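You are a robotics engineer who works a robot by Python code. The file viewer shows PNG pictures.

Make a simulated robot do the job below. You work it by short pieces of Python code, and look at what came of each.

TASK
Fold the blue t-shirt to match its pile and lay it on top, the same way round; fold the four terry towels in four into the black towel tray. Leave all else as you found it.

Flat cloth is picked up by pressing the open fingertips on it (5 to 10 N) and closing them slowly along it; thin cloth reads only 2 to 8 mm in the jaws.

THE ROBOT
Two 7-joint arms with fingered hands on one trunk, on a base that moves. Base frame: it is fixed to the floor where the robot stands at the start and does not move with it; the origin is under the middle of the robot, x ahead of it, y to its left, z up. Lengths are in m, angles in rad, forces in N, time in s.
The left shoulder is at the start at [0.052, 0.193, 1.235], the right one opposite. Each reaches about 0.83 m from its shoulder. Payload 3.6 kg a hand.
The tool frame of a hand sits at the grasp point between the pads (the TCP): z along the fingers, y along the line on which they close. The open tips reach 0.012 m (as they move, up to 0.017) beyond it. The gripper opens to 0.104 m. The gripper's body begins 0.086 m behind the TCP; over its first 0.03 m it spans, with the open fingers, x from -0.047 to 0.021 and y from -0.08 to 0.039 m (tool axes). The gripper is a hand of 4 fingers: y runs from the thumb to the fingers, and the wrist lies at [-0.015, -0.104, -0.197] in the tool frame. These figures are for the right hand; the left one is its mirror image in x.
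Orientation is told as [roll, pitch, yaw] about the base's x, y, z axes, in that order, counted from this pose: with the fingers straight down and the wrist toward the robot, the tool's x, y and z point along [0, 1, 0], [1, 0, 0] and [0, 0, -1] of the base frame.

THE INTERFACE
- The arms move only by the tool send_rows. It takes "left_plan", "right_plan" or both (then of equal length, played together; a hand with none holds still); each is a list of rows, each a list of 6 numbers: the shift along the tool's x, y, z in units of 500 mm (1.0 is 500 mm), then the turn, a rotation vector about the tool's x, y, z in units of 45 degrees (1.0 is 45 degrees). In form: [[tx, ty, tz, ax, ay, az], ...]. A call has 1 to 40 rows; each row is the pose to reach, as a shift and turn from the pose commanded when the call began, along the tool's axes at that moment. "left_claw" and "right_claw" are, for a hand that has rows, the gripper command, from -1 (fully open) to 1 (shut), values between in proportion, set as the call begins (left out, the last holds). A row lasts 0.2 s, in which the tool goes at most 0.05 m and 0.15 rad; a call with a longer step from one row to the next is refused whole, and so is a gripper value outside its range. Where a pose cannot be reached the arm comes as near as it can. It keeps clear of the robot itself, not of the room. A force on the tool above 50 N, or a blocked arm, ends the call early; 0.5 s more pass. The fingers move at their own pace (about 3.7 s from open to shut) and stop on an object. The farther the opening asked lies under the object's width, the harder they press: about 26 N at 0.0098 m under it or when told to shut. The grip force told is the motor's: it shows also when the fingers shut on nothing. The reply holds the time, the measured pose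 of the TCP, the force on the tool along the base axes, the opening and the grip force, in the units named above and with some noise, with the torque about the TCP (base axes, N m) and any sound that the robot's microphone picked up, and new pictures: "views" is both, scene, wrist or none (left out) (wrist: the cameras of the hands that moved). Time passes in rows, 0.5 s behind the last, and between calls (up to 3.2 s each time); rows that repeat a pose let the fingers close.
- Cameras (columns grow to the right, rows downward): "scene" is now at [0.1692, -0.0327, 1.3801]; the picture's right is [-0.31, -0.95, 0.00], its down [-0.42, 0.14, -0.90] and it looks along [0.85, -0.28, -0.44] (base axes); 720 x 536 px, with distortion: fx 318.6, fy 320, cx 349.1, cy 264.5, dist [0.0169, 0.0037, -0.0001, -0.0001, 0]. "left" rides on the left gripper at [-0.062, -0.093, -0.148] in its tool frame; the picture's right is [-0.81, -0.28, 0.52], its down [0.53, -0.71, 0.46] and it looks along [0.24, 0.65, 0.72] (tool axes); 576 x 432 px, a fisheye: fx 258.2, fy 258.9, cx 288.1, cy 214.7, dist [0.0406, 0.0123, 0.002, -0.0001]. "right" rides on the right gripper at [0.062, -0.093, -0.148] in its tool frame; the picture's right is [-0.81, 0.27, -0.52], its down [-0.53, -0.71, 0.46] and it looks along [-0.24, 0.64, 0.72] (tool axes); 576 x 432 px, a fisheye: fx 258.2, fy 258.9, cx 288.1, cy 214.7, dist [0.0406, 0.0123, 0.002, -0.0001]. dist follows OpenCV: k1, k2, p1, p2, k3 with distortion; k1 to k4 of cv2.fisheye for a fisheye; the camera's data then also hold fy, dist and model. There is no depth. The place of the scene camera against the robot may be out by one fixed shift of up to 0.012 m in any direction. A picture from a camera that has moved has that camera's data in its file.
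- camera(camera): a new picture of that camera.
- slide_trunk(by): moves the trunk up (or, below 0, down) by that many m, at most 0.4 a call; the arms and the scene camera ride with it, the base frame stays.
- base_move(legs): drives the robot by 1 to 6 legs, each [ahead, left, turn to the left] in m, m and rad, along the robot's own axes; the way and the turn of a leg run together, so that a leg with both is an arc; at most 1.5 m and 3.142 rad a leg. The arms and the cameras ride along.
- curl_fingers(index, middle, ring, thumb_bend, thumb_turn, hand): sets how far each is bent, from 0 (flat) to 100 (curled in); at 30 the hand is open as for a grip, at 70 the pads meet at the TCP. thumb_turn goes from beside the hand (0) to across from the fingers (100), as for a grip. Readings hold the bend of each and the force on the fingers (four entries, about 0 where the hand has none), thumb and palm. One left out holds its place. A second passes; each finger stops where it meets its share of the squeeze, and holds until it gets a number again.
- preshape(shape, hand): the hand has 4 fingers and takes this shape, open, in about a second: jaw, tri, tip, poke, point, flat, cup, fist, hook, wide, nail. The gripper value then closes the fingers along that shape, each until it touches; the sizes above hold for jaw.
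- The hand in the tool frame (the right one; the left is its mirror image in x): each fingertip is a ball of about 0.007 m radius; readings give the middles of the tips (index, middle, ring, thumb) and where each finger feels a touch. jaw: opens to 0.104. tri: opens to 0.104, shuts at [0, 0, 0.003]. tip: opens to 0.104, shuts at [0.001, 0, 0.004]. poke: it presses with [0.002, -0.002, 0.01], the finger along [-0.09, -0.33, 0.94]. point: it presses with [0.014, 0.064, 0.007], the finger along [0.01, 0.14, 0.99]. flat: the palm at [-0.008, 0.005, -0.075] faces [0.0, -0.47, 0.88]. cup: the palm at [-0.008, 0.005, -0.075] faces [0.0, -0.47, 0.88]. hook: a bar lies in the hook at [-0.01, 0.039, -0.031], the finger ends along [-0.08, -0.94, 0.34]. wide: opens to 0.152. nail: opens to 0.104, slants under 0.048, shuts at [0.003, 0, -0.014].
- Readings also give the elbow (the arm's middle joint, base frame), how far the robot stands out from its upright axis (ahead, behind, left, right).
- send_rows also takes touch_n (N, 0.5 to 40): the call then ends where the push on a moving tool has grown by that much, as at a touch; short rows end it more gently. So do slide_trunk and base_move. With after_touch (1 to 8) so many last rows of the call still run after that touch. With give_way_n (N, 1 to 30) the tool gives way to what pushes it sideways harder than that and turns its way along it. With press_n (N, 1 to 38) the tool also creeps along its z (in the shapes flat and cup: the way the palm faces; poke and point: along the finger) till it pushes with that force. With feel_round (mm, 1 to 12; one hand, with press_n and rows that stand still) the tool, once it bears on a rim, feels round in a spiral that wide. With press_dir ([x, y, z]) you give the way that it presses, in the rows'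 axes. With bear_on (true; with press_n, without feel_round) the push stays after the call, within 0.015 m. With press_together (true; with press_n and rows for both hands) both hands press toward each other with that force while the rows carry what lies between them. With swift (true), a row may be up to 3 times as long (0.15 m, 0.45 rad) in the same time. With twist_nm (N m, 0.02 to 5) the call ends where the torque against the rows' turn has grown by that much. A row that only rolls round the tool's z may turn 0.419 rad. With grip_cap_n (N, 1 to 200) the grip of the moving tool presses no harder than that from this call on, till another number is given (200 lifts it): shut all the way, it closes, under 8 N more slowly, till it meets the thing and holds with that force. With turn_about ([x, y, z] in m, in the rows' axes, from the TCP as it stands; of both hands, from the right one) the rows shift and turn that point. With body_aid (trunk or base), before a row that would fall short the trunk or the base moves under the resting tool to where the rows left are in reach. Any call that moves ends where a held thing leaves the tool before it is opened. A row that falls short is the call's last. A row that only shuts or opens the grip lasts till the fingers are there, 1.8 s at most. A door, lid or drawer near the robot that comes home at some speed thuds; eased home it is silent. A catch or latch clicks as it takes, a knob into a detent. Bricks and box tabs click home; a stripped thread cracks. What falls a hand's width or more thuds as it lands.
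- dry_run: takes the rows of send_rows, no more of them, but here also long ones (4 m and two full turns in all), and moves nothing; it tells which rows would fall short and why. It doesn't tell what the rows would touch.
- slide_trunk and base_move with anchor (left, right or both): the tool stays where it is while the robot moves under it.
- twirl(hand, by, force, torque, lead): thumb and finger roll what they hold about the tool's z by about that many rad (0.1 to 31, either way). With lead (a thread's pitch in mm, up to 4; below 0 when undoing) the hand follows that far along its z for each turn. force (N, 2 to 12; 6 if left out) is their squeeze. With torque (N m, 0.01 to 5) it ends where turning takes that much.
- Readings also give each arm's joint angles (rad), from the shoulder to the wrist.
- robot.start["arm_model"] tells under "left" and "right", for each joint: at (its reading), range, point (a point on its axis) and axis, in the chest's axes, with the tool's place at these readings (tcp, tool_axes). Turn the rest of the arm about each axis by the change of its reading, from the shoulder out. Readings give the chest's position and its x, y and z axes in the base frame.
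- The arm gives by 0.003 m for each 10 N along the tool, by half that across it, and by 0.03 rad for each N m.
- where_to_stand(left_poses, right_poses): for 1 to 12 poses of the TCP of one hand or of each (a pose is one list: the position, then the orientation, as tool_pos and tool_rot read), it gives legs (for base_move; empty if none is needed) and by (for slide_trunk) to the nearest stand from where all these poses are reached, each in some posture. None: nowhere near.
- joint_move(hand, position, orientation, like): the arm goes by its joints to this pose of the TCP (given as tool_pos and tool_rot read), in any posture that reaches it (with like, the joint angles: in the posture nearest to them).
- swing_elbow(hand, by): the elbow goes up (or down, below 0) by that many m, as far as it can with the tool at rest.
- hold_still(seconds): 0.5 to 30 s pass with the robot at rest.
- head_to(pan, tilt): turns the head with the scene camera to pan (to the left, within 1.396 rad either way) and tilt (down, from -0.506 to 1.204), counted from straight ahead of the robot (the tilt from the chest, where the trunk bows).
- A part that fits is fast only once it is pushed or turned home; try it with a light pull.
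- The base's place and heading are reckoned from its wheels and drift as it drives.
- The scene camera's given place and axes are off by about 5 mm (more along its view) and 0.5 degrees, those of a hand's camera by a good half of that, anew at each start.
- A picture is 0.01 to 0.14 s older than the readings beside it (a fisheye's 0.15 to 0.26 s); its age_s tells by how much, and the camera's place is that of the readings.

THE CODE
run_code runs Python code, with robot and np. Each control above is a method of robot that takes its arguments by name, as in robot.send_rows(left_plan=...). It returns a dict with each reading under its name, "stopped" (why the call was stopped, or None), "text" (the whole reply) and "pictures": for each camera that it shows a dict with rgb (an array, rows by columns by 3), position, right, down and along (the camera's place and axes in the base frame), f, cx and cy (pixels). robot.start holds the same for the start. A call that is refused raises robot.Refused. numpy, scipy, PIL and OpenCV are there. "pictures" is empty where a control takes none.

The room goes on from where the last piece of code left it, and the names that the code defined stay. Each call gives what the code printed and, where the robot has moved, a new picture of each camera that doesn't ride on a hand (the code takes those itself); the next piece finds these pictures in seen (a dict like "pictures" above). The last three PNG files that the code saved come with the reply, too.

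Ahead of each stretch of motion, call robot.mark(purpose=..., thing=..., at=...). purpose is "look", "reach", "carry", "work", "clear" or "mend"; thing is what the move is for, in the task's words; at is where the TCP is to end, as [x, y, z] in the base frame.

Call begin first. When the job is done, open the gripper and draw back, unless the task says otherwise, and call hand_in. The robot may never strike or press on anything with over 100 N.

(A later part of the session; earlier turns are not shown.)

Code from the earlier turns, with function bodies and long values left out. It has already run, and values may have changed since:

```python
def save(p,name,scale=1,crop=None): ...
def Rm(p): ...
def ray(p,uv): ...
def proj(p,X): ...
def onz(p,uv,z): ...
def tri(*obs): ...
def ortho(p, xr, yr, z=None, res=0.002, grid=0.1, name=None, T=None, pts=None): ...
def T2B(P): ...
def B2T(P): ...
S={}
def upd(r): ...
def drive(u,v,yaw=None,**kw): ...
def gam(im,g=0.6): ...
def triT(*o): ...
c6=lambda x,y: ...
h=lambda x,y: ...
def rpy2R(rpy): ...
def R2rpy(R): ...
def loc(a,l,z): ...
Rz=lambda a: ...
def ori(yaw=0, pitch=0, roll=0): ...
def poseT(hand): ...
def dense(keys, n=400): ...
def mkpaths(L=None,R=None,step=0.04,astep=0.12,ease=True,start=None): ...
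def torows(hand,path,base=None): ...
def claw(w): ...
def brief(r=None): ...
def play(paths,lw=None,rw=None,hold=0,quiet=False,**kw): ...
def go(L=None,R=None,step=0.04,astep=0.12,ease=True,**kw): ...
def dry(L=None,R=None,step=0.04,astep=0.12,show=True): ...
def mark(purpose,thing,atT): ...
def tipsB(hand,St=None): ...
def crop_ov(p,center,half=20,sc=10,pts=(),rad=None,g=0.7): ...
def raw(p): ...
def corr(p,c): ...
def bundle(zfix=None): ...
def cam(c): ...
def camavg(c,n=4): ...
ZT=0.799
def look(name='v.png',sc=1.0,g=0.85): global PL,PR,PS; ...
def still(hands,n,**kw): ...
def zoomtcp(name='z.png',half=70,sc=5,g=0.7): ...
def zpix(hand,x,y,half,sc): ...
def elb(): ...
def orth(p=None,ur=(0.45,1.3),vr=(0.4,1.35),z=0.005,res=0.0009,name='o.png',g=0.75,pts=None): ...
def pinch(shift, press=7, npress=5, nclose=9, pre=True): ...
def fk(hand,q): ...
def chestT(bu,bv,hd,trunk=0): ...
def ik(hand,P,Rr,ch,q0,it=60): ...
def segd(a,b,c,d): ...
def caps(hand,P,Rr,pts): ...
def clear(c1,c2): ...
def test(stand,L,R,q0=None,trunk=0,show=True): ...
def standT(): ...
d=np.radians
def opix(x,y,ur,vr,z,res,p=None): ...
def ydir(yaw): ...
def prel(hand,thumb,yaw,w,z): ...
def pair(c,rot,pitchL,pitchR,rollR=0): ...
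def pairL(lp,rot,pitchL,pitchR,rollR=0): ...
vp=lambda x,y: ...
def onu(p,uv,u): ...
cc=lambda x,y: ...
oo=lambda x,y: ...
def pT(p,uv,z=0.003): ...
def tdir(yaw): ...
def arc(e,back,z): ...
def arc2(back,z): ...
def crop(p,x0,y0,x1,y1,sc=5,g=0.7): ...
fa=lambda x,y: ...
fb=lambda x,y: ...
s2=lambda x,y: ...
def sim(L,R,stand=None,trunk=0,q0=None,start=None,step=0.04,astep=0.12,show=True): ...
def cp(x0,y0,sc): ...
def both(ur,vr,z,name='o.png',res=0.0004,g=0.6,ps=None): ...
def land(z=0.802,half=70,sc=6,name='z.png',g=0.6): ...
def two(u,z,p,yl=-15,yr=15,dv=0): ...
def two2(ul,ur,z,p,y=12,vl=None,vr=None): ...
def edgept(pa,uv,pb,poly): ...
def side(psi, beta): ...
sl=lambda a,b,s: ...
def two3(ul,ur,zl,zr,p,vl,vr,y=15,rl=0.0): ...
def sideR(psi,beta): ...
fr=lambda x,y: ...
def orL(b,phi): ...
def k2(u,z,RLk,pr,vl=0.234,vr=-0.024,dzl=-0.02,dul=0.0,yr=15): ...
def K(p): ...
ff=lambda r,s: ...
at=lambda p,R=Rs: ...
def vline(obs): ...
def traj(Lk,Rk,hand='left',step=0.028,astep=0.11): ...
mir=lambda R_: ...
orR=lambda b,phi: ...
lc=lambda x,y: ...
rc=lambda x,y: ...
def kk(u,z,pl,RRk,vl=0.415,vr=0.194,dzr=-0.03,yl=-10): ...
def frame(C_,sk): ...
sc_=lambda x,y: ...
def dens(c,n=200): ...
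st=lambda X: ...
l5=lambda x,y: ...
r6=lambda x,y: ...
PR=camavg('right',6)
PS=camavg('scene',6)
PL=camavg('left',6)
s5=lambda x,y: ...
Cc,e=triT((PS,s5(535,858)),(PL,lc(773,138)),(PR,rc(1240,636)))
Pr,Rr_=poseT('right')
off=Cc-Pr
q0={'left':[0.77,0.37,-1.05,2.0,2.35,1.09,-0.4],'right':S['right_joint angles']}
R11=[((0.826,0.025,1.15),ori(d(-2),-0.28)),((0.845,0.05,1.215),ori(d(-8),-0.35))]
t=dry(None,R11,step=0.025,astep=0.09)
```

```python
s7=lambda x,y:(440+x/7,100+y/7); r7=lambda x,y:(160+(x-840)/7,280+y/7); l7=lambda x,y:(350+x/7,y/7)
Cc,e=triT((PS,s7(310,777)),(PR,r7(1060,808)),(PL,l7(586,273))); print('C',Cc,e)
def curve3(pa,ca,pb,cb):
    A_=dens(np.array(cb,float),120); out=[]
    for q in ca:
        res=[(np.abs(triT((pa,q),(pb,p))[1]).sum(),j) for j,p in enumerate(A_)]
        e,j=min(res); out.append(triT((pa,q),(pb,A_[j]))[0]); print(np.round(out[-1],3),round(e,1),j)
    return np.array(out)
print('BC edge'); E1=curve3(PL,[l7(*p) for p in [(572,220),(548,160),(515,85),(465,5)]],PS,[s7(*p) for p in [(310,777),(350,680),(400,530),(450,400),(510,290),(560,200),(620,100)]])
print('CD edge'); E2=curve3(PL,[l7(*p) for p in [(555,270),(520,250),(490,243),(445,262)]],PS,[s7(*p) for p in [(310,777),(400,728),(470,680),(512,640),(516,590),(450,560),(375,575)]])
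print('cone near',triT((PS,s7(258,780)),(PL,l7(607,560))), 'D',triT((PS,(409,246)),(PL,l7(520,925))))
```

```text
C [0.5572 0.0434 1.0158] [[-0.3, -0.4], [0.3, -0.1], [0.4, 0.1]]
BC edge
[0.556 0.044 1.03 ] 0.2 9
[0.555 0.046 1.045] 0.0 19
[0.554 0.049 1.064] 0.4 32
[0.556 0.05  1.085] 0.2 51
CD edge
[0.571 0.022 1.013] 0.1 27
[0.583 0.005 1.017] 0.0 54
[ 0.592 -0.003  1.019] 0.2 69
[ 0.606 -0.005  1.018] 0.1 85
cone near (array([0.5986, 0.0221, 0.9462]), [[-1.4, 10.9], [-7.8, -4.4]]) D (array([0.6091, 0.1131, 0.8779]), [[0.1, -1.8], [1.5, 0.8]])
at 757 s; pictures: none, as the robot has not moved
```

```python
Pr,Rr_=poseT('right'); Pr2=np.array([0.70,0.145,1.215]); Rr2=ori(d(-4),-0.35)
Cp=Pr2+Rz(d(4))@(Cc-Pr); Rg=side(d(48),d(3)); G=Cp+Rg@[-0.022,0,0.025]; Gs=G-Rg[:,2]*0.075
print(Cp,G,Gs)
Pl,Rl=poseT('left')
Rk=[(Pr+(Pr2-Pr)*0.5,sl(Rr_,Rr2,0.5)),(Pr2,Rr2),(Pr2,Rr2),(Pr2,Rr2)]
cands={}
for nm,Rm in [('direct',sl(Rl,Rg,0.5)),('a',side(d(-25),d(5))),('b',side(d(-10),d(20))),('c',side(d(-10),d(45))),('e',ori(d(0),-0.9))]:
    Lk=[((0.60,0.41,1.03),sl(Rl,Rm,0.5)),((0.61,0.34,1.04),Rm),((0.595,0.25,1.04),sl(Rm,Rg,0.55)),(Gs,Rg)]
    t=dry(Lk,Rk,step=0.03,astep=0.12,show=False); cands[nm]=Lk
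    print(nm,len(mkpaths(Lk,Rk,0.03,0.12)['left']),t[:200].replace('\n',' ')); sim(Lk,Rk,step=0.03,astep=0.12)
    print(np.round(traj(Lk,Rk,'left')[::5],2))
```

```text
[0.6484 0.1337 1.0152] [0.6678 0.1163 1.0358] [0.6122 0.1664 1.0397]
direct 17 every row is in reach
sim: max err [0.0003 0.0003] min clear 0.148 min elbow z [0.9337 1.2054] R elbow v min -0.18 j4 max [2.38 2.31] q end [ 0.6  0.2 -1.   2.1 -1.  -1.1  2.6] [ 1.8  0.5 -1.   1.9  0.6 -1.8  1.1]
[[ 1.59  1.56 -1.43  2.2   1.54 -0.44 -0.07  0.22  0.73  1.23  0.  ]
 [ 1.3   1.44 -1.27  2.24  0.42 -0.24  1.4   0.25  0.72  1.2   0.  ]
 [ 0.81  1.11 -0.91  2.35 -0.29 -0.66  2.21  0.27  0.69  1.1   0.  ]
 [ 0.6   0.52 -0.93  2.29 -0.73 -1.02  2.4   0.27  0.55  0.96  0.  ]]
a 24 every row is in reach
sim: max err [0.0001 0.0003] min clear 0.148 min elbow z [0.9309 1.2053] R elbow v min -0.18 j4 max [2.25 2.32] q end [ 0.5  0.2 -0.9  2.1  2.2  1.1 -0.6] [ 1.8  0.5 -1.   1.9  0.6 -1.8  1.1]
[[ 1.6   1.55 -1.42  2.17  1.65 -0.49 -0.17  0.23  0.73  1.23  0.  ]
 [ 1.56  1.34 -1.38  1.84  2.33 -0.66 -0.41  0.28  0.71  1.2   0.  ]
 [ 1.44  1.16 -1.34  1.6   2.76 -0.82 -0.42  0.33  0.69  1.17  0.  ]
 [ 1.05  1.04 -1.    1.7   2.84 -0.62 -0.27  0.31  0.67  1.11  0.  ]
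 [ 0.65  0.89 -0.8   2.2   2.76  0.34 -0.44  0.27  0.64  1.04  0.  ]
 [ 0.54  0.25 -0.91  2.14  2.25  1.01 -0.61  0.25  0.47  0.93  0.  ]]
b 21 every row is in reach
sim: max err [0.0002 0.0003] min clear 0.148 min elbow z [0.9831 1.2053] R elbow v min -0.18 j4 max [2.31 2.31] q end [ 0.9  0.4 -1.3  2.1  2.3  1.4 -0.3] [ 1.8  0.5 -1.   1.9  0.6 -1.8  1.1]
[[ 1.6   1.55 -1.42  2.18  1.61 -0.48 -0.13  0.22  0.73  1.23  0.  ]
 [ 1.56  1.39 -1.41  1.97  2.13 -0.49 -0.16  0.27  0.72  1.21  0.  ]
 [ 1.42  1.26 -1.35  1.88  2.55 -0.42 -0.13  0.3   0.7   1.18  0.  ]
 [ 1.15  1.16 -1.28  2.21  2.67  0.32 -0.16  0.3   0.69  1.13  0.  ]
 [ 0.96  0.58 -1.31  2.23  2.43  1.24 -0.29  0.35  0.56  1.01  0.  ]]
c 19 every row is in reach
sim: max err [0.0002 0.0002] min clear 0.148 min elbow z [0.9434 1.2054] R elbow v min -0.17 j4 max [2.37 2.31] q end [ 0.7  0.3 -1.   2.1 -0.9 -1.2  2.6] [ 1.8  0.5 -1.   1.9  0.6 -1.8  1.1]
[[ 1.6   1.54 -1.42  2.18  1.56 -0.49 -0.07  0.23  0.73  1.23  0.  ]
 [ 1.63  1.33 -1.4   2.06  1.62 -0.56  0.44  0.29  0.71  1.21  0.  ]
 [ 1.49  1.22 -1.38  2.18  0.9  -0.41  1.54  0.31  0.7   1.18  0.  ]
 [ 0.84  0.83 -1.    2.37 -0.27 -0.92  2.41  0.31  0.63  1.04  0.  ]
 [ 0.66  0.27 -1.04  2.1  -0.93 -1.18  2.64  0.29  0.47  0.94  0.  ]]
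e 22 every row is in reach
sim: max err [0.0002 0.0002] min clear 0.148 min elbow z [0.977  1.2054] R elbow v min -0.17 j4 max [2.49 2.31] q end [ 0.9  0.4 -1.3  2.1 -0.8 -1.4  2.8] [ 1.8  0.5 -1.   1.9  0.6 -1.8  1.1]
[[ 1.59  1.56 -1.43  2.23  1.38 -0.43  0.05  0.22  0.73  1.23  0.  ]
 [ 1.36  1.31 -1.45  2.48 -0.25 -0.94  1.53  0.28  0.71  1.18  0.  ]
 [ 1.18  0.85 -1.45  2.43 -0.64 -1.52  1.71  0.35  0.63  1.08  0.  ]
 [ 1.04  0.69 -1.38  2.38 -0.72 -1.53  2.12  0.35  0.59  1.03  0.  ]
 [ 0.93  0.48 -1.31  2.22 -0.8  -1.45  2.57  0.35  0.53  0.99  0.  ]]
at 757 s; pictures: scene
```

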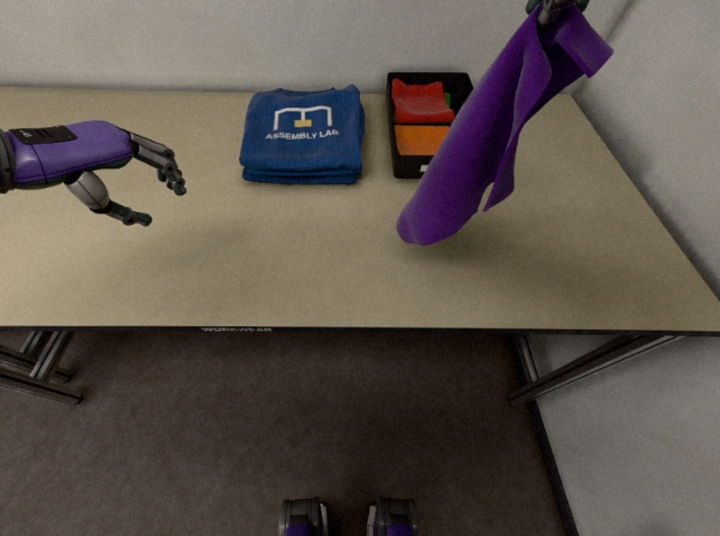

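```python
Lk=cands['direct']
mark('reach','purple terry towel: hanging corner',G)
r=go(Lk,Rk,step=0.03,astep=0.11,lw=0.045,hold=1); elb(); print(S['left_joint angles'])
for i in range(4): robot.camera(camera='scene')
look(sc=1.3)
save(crop(PS,300,0,560,260,4,0.6),'s.png',1)
```

```text
stopped: None | t 761.6 | []
  left T [0.6113 0.1665 1.04  ] rpy [-1.52 -0.    0.84] F [-0.6, -0.8, 1.4] w 0.0436 g 0.1 ff [0.0, 0.0, 0.0, 0.1, 0.0, 0.1]
  right T [0.6993 0.1448 1.2154] rpy [-0.   -0.35 -0.07] F [0.4, 0.2, -0.6] w 0.0 g 26.0 ff [0.0, 0.1, 0.0, 0.1, 0.0, 0.0]
  elbows T [0.2437 0.4437 0.927 ] [ 0.462  -0.1044  1.23  ]
[0.525, 0.166, -0.89, 2.1, -0.949, -1.021, 2.508]
Traceback (most recent call last):
  File "code14", line 4, in look
    PS=camavg('scene',3);PL=camavg('left',2);PR=camavg('right',2)
  File "code13", line 56, in camavg
    ps=[cam(c) for i in range(n)]
        ~~~^^^
  File "code13", line 54, in cam
    return corr(p,CAL[c])
  File "code13", line 5, in corr
    R=Rm(p); R2=R@Rot.from_rotvec(c[3:6]).as_matrix()
TypeError: 'numpy.ndarray' object is not callable
at 764 s; pictures: scene
```

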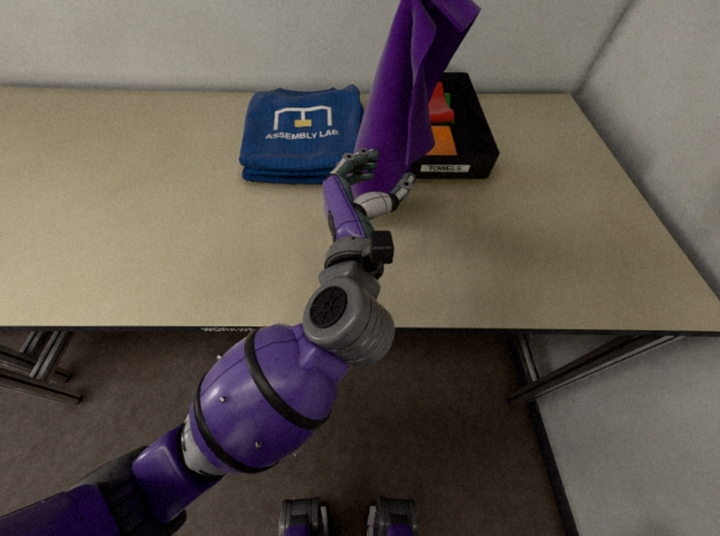

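```python
def Rm(p): return np.stack([p['right'],p['down'],p['along']],1)
look(sc=1.3)
save(np.hstack([crop(PS,340,80,470,220,7,0.5),crop(PL,230,150,370,290,7,0.5)]),'s.png',1)
save(crop(PR,160,280,300,420,7,0.5),'z.png',1)
```

```text
at 768 s; pictures: v.png, s.png, z.png
```

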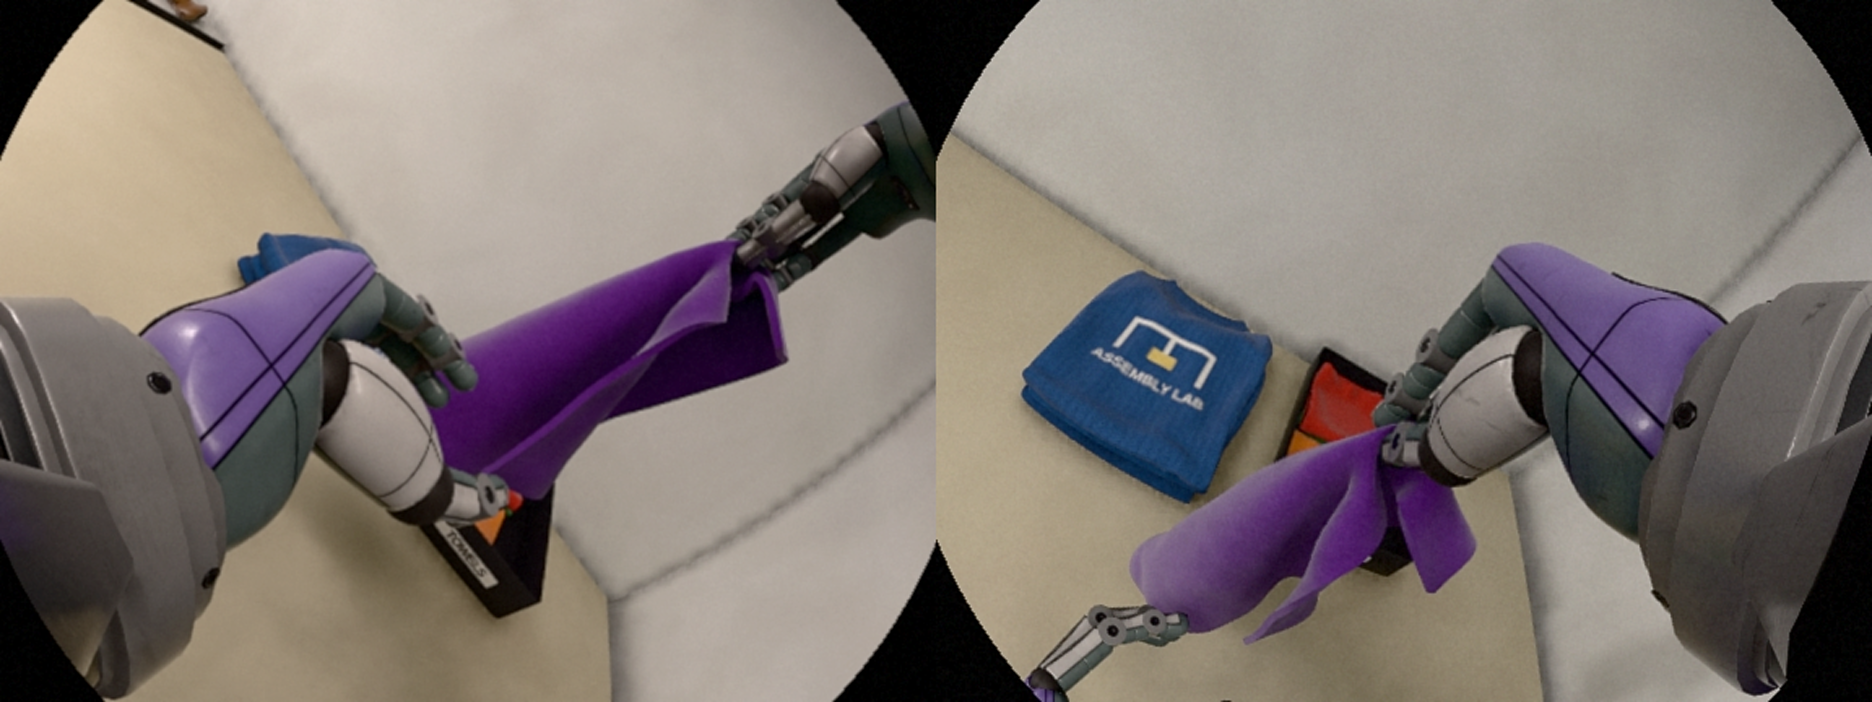

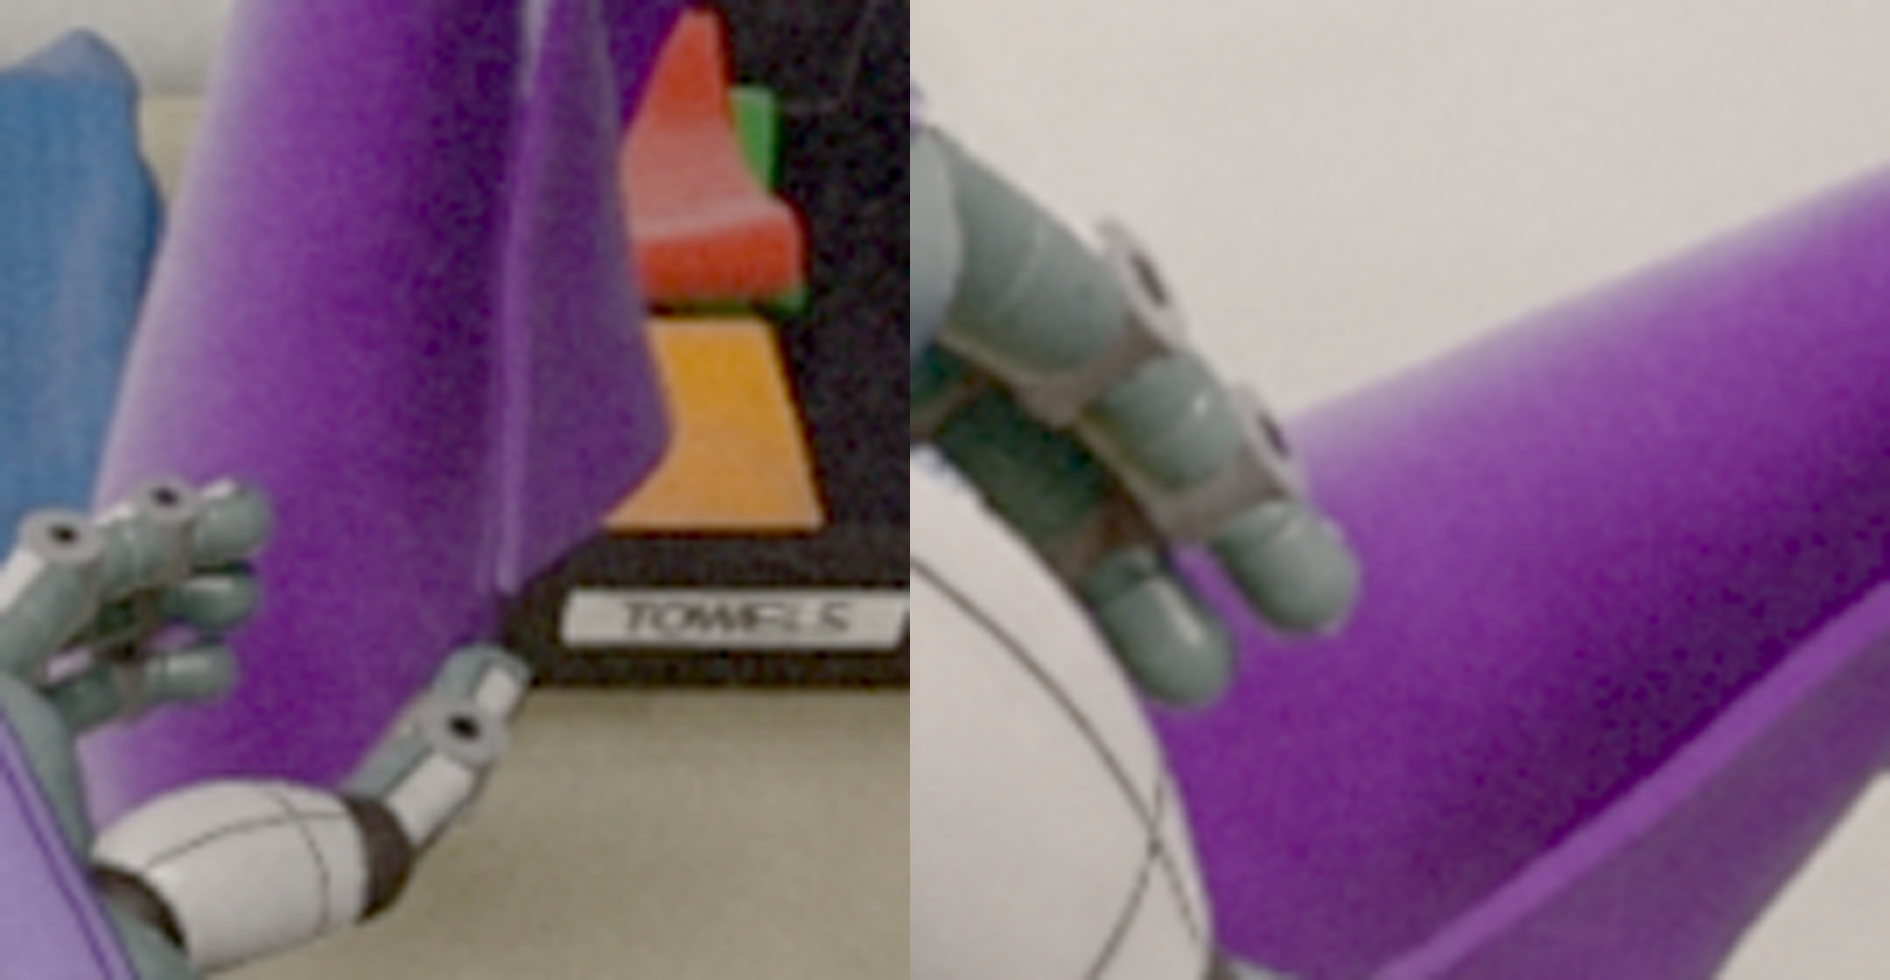

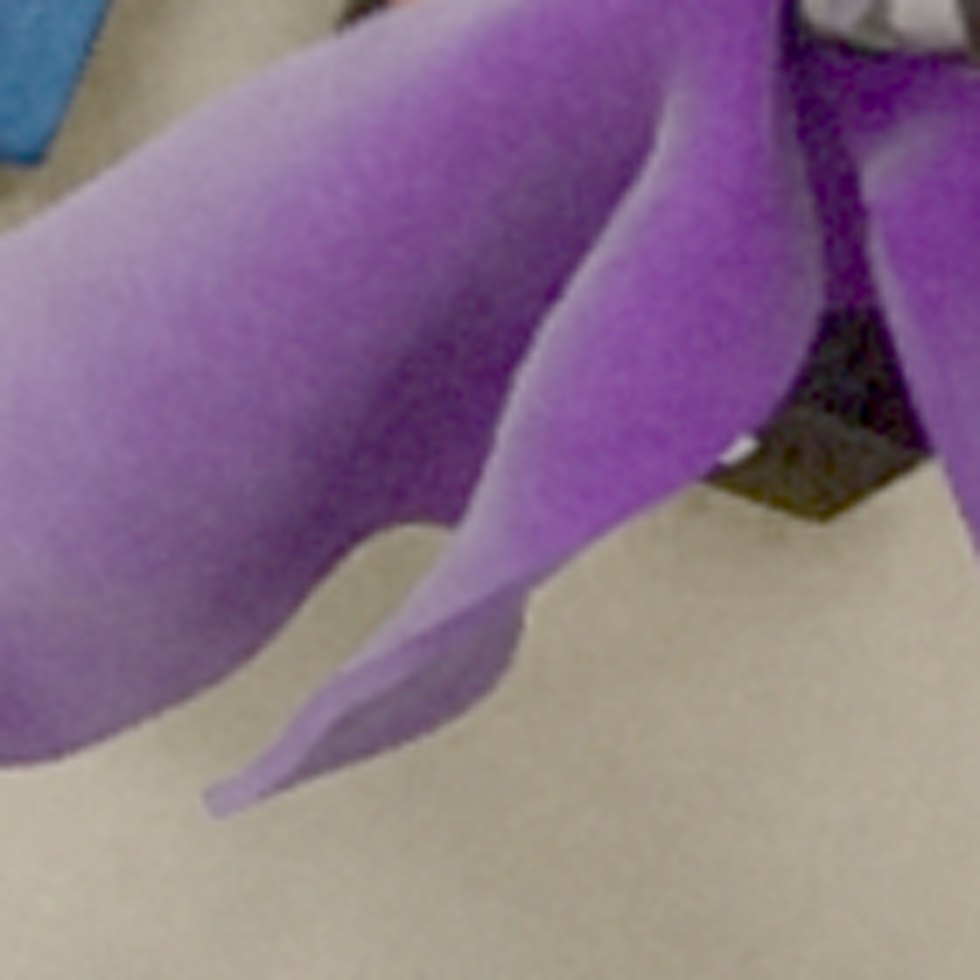

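```python
s7=lambda x,y:(340+x/7,80+y/7); r7=lambda x,y:(160+x/7,280+y/7)
Cc,e=triT((PS,s7(508,596)),(PR,r7(215,808))); print('C',Cc,e)
print('BC'); E1=curve3(PL,[lc(*p) for p in [(490,467),(520,447),(560,420),(600,390)]],PS,[s7(*p) for p in [(508,596),(512,400),(518,200),(535,50)]])
print('CD'); E2=curve3(PS,[s7(*p) for p in [(560,560),(610,520),(665,465)]],PR,[r7(*p) for p in [(215,815),(330,775),(430,730),(490,690),(520,640)]])
Pl,Rl=poseT('left')
for X in [Cc,*E1,*E2]: print(np.round(Rl.T@(X-Pl),4))
# cone: near-left bottom edge
print('cone'); E3=curve3(PR,[r7(*p) for p in [(400,523),(330,570),(270,640),(150,715)]],PS,[s7(*p) for p in [(665,465),(600,440),(560,480),(510,590),(470,640),(400,720),(340,785)]])
```

```text
C [0.6491 0.1293 1.0133] [[-2.8, 0.5], [3.5, 1.0]]
BC
[0.749 0.107 0.978] 0.3 32
[0.718 0.117 1.019] 0.2 48
[0.685 0.128 1.061] 0.2 67
[0.671 0.133 1.092] 0.2 92
CD
[0.664 0.112 1.012] 0.1 47
[0.673 0.101 1.015] 0.0 74
[0.697 0.084 1.011] 0.0 118
[ 0.0239 -0.0026  0.0543]
[0.0549 0.0475 0.1456]
[0.0153 0.0344 0.1134]
[-0.0245  0.0203  0.0798]
[-0.0549  0.0157  0.0641]
[ 0.0245 -0.0056  0.077 ]
[ 0.0208 -0.0078  0.0912]
[ 0.0233 -0.004   0.1204]
cone
[0.728 0.1   0.977] 0.2 36
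[0.72  0.107 0.96 ] 0.2 57
[0.699 0.118 0.966] 0.0 69
[0.677 0.136 0.96 ] 0.0 94
at 768 s; pictures: none, as the robot has not moved
```

```python
G=Pl+Rl@[0.001,-0.005,0.080]
r=go([(Pl+Rl@[0.001,-0.004,0.04],Rl),(G,Rl)],None,step=0.016,lw=0.034,hold=1)
look(sc=1.3)
save(np.hstack([crop(PS,360,80,490,220,7,0.5),crop(PL,230,190,370,330,7,0.5)]),'s.png',1)
save(crop(PR,130,290,270,430,7,0.5),'z.png',1)
```

```text
stopped: None | t 770.0 | []
  left T [0.6676 0.109  1.0354] rpy [-1.52 -0.01  0.84] F [-0.9, -1.0, 1.7] w 0.0349 g 0.0 ff [0.0, 0.0, 0.0, 0.0, 0.0, 0.1]
  right T [0.6993 0.1448 1.2153] rpy [-0.   -0.35 -0.07] F [0.5, 0.4, -0.5] w 0.0 g 26.1 ff [0.0, 0.0, 0.1, 0.0, 0.0, 0.0]
at 772 s; pictures: scene, v.png, s.png, z.png
```

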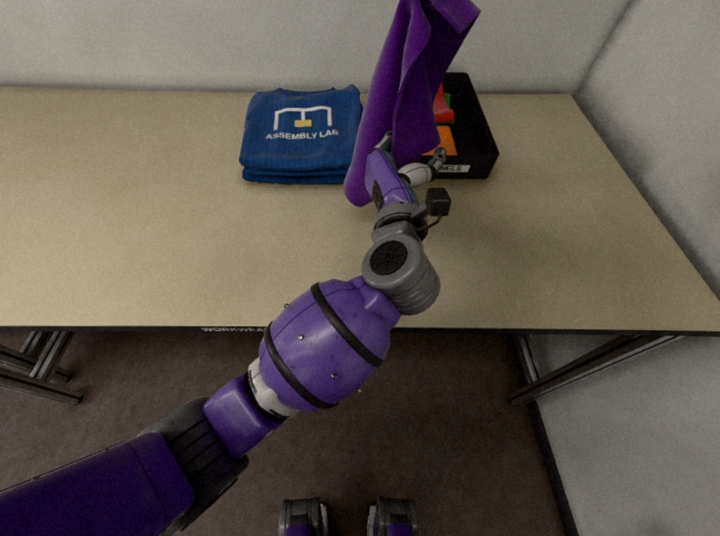

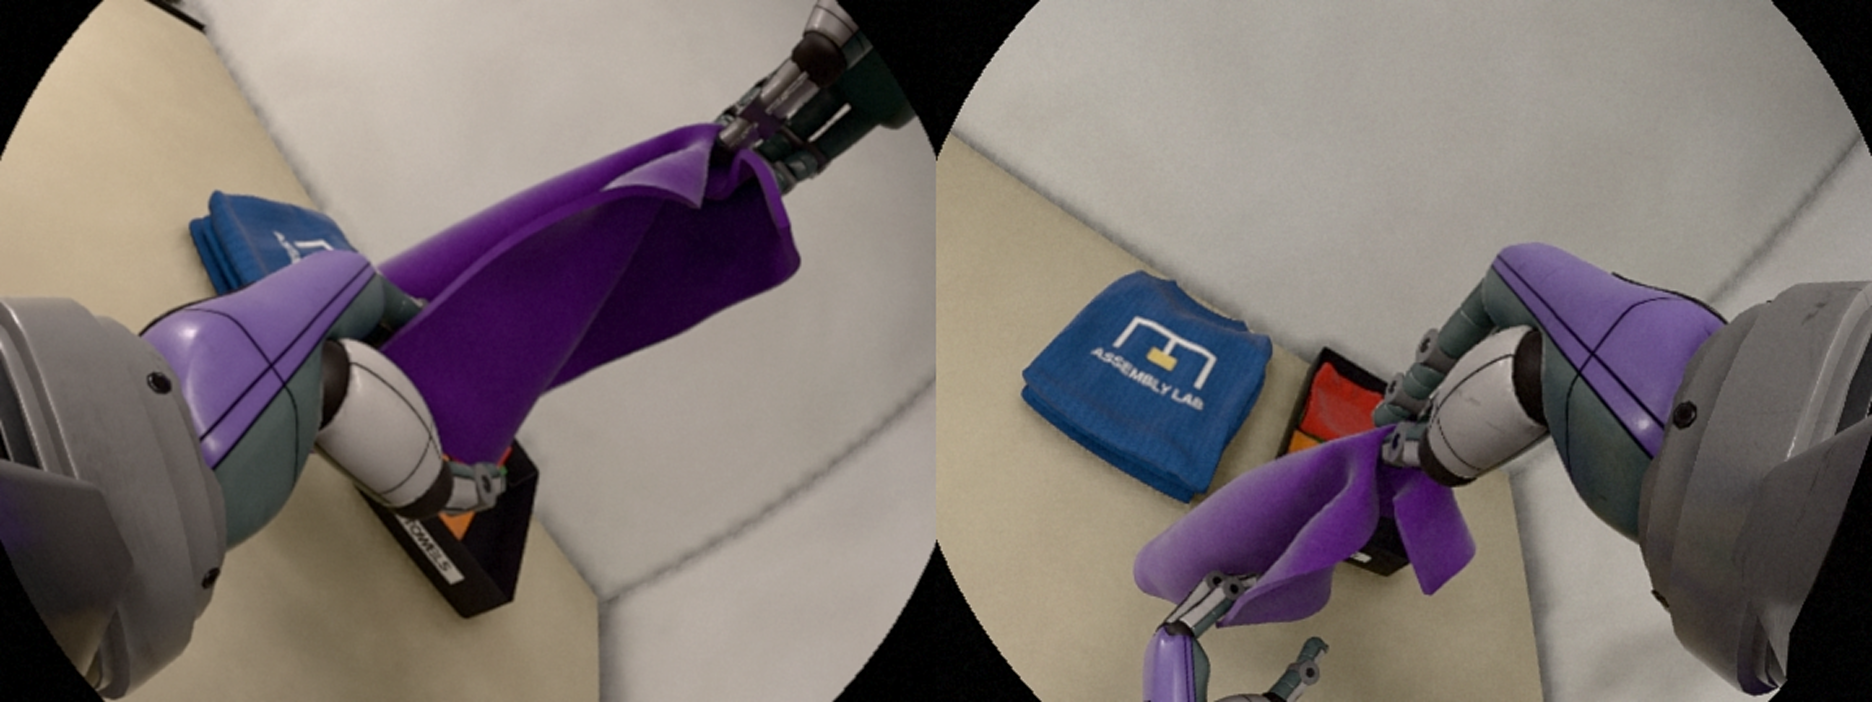

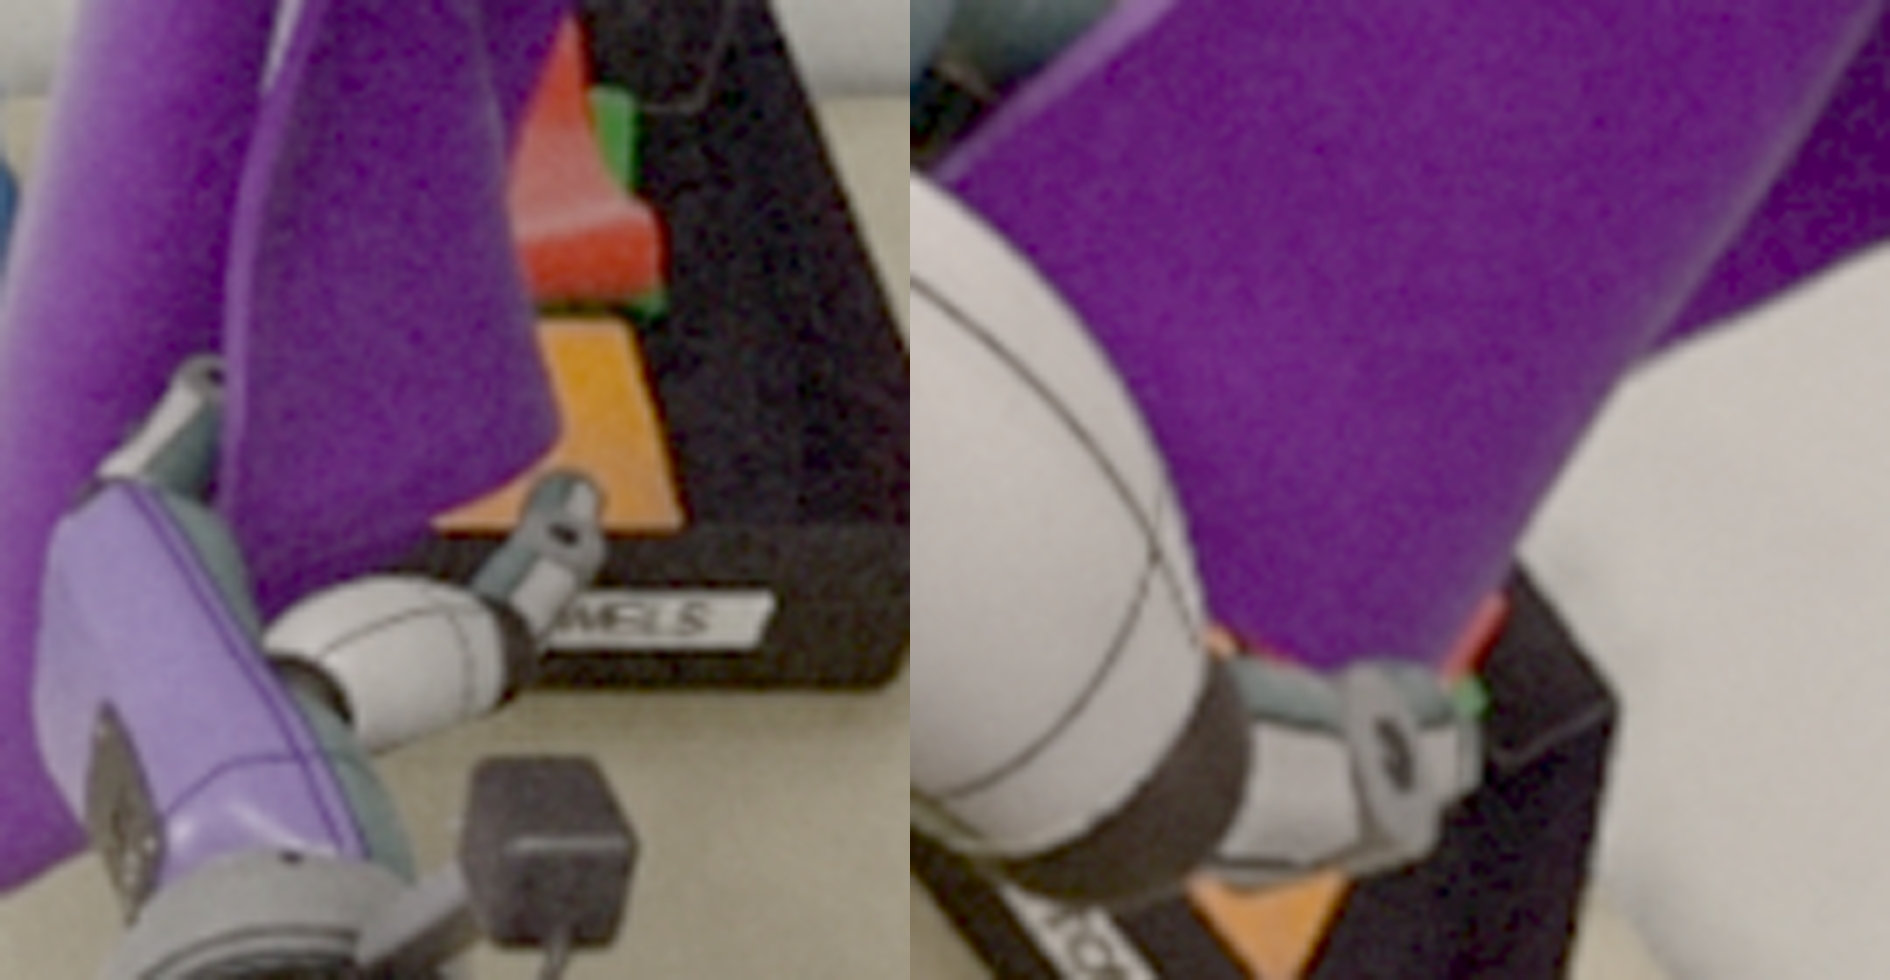

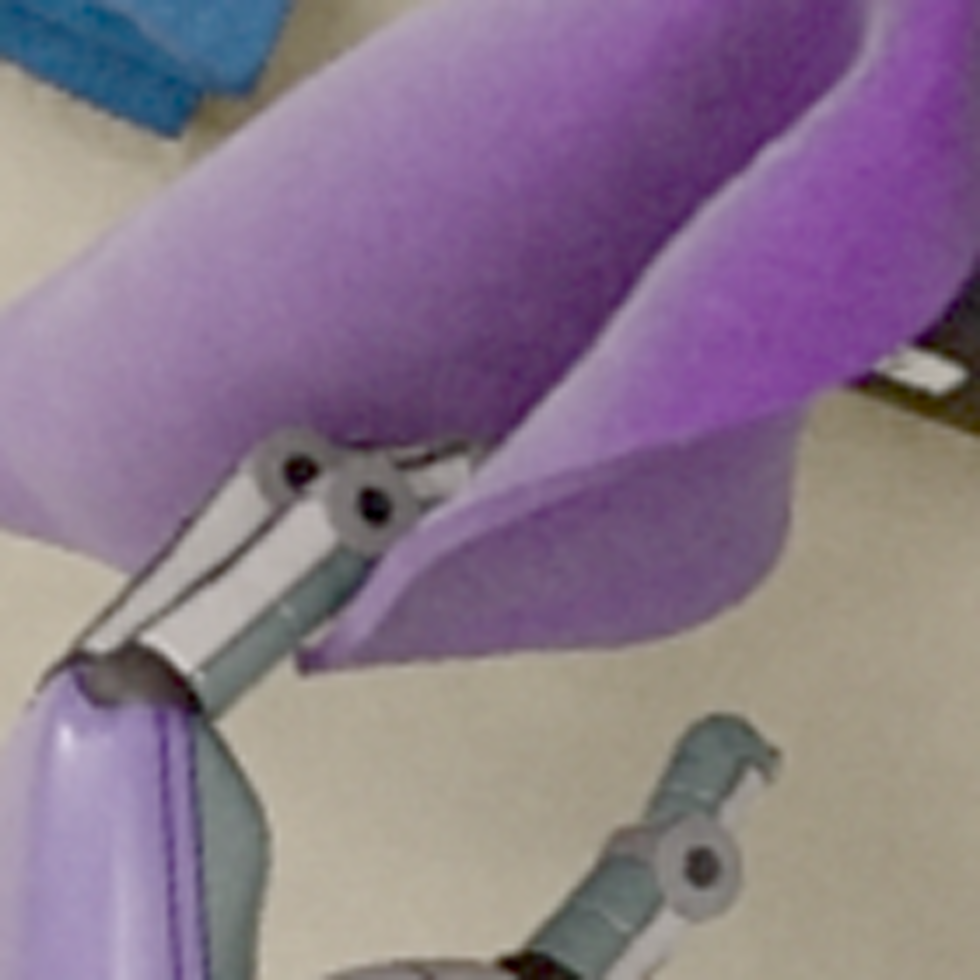

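```python
Pl,Rl=poseT('left'); r7=lambda x,y:(130+x/7,290+y/7); s7=lambda x,y:(360+x/7,80+y/7)
for zz in (1.008,1.014,1.02):
    print(zz,[np.round(Rl.T@(pT(PR,r7(*p),zz-ZT)-Pl),3).tolist() for p in [(303,668),(480,652),(660,638),(770,575)]])
E2=curve3(PS,[s7(*p) for p in [(310,575),(440,515),(550,455)]],PR,[r7(*p) for p in [(303,668),(480,652),(660,638),(740,600),(790,530)]])
print(np.round((E2-Pl)@Rl,3))
```

```text
1.008 [[0.03, 0.025, -0.039], [0.028, 0.013, -0.01], [0.026, -0.002, 0.022], [0.025, -0.004, 0.049]]
1.014 [[0.024, 0.025, -0.041], [0.022, 0.013, -0.013], [0.02, -0.001, 0.018], [0.019, -0.003, 0.045]]
1.02 [[0.018, 0.025, -0.043], [0.016, 0.013, -0.016], [0.015, -0.001, 0.015], [0.013, -0.003, 0.041]]
[0.664 0.135 1.008] 0.0 28
[0.675 0.107 1.015] 0.1 68
[0.699 0.078 1.012] 0.1 108
[[ 0.029  0.017 -0.018]
 [ 0.02   0.003  0.008]
 [ 0.021 -0.002  0.045]]
at 772 s; pictures: none, as the robot has not moved
```

```python
rows=[[0,0,-0.011/0.5*min(1,(i+1)/3),0,0,0] for i in range(8)]
r=upd(robot.send_rows(left_plan=rows,left_claw=1)); brief(r)
look(sc=1.3)
save(np.hstack([crop(PS,360,80,490,220,7,0.5),crop(PL,200,170,340,310,7,0.5)]),'s.png',1)
save(crop(PR,130,290,270,430,7,0.5),'z.png',1)
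```

```text
stopped: None | t 773.9 | []
  left T [0.6594 0.1166 1.0354] rpy [-1.52 -0.    0.84] F [-0.7, -0.9, 1.8] w 0.0 g 25.8 ff [0.0, 0.1, 0.0, 0.0, 0.0, 0.0]
  right T [0.6994 0.1447 1.2152] rpy [-0.   -0.35 -0.07] F [0.6, 0.3, -0.8] w 0.0 g 25.9 ff [0.1, 0.1, 0.0, 0.0, 0.1, 0.0]
at 775 s; pictures: scene, v.png, s.png, z.png
```

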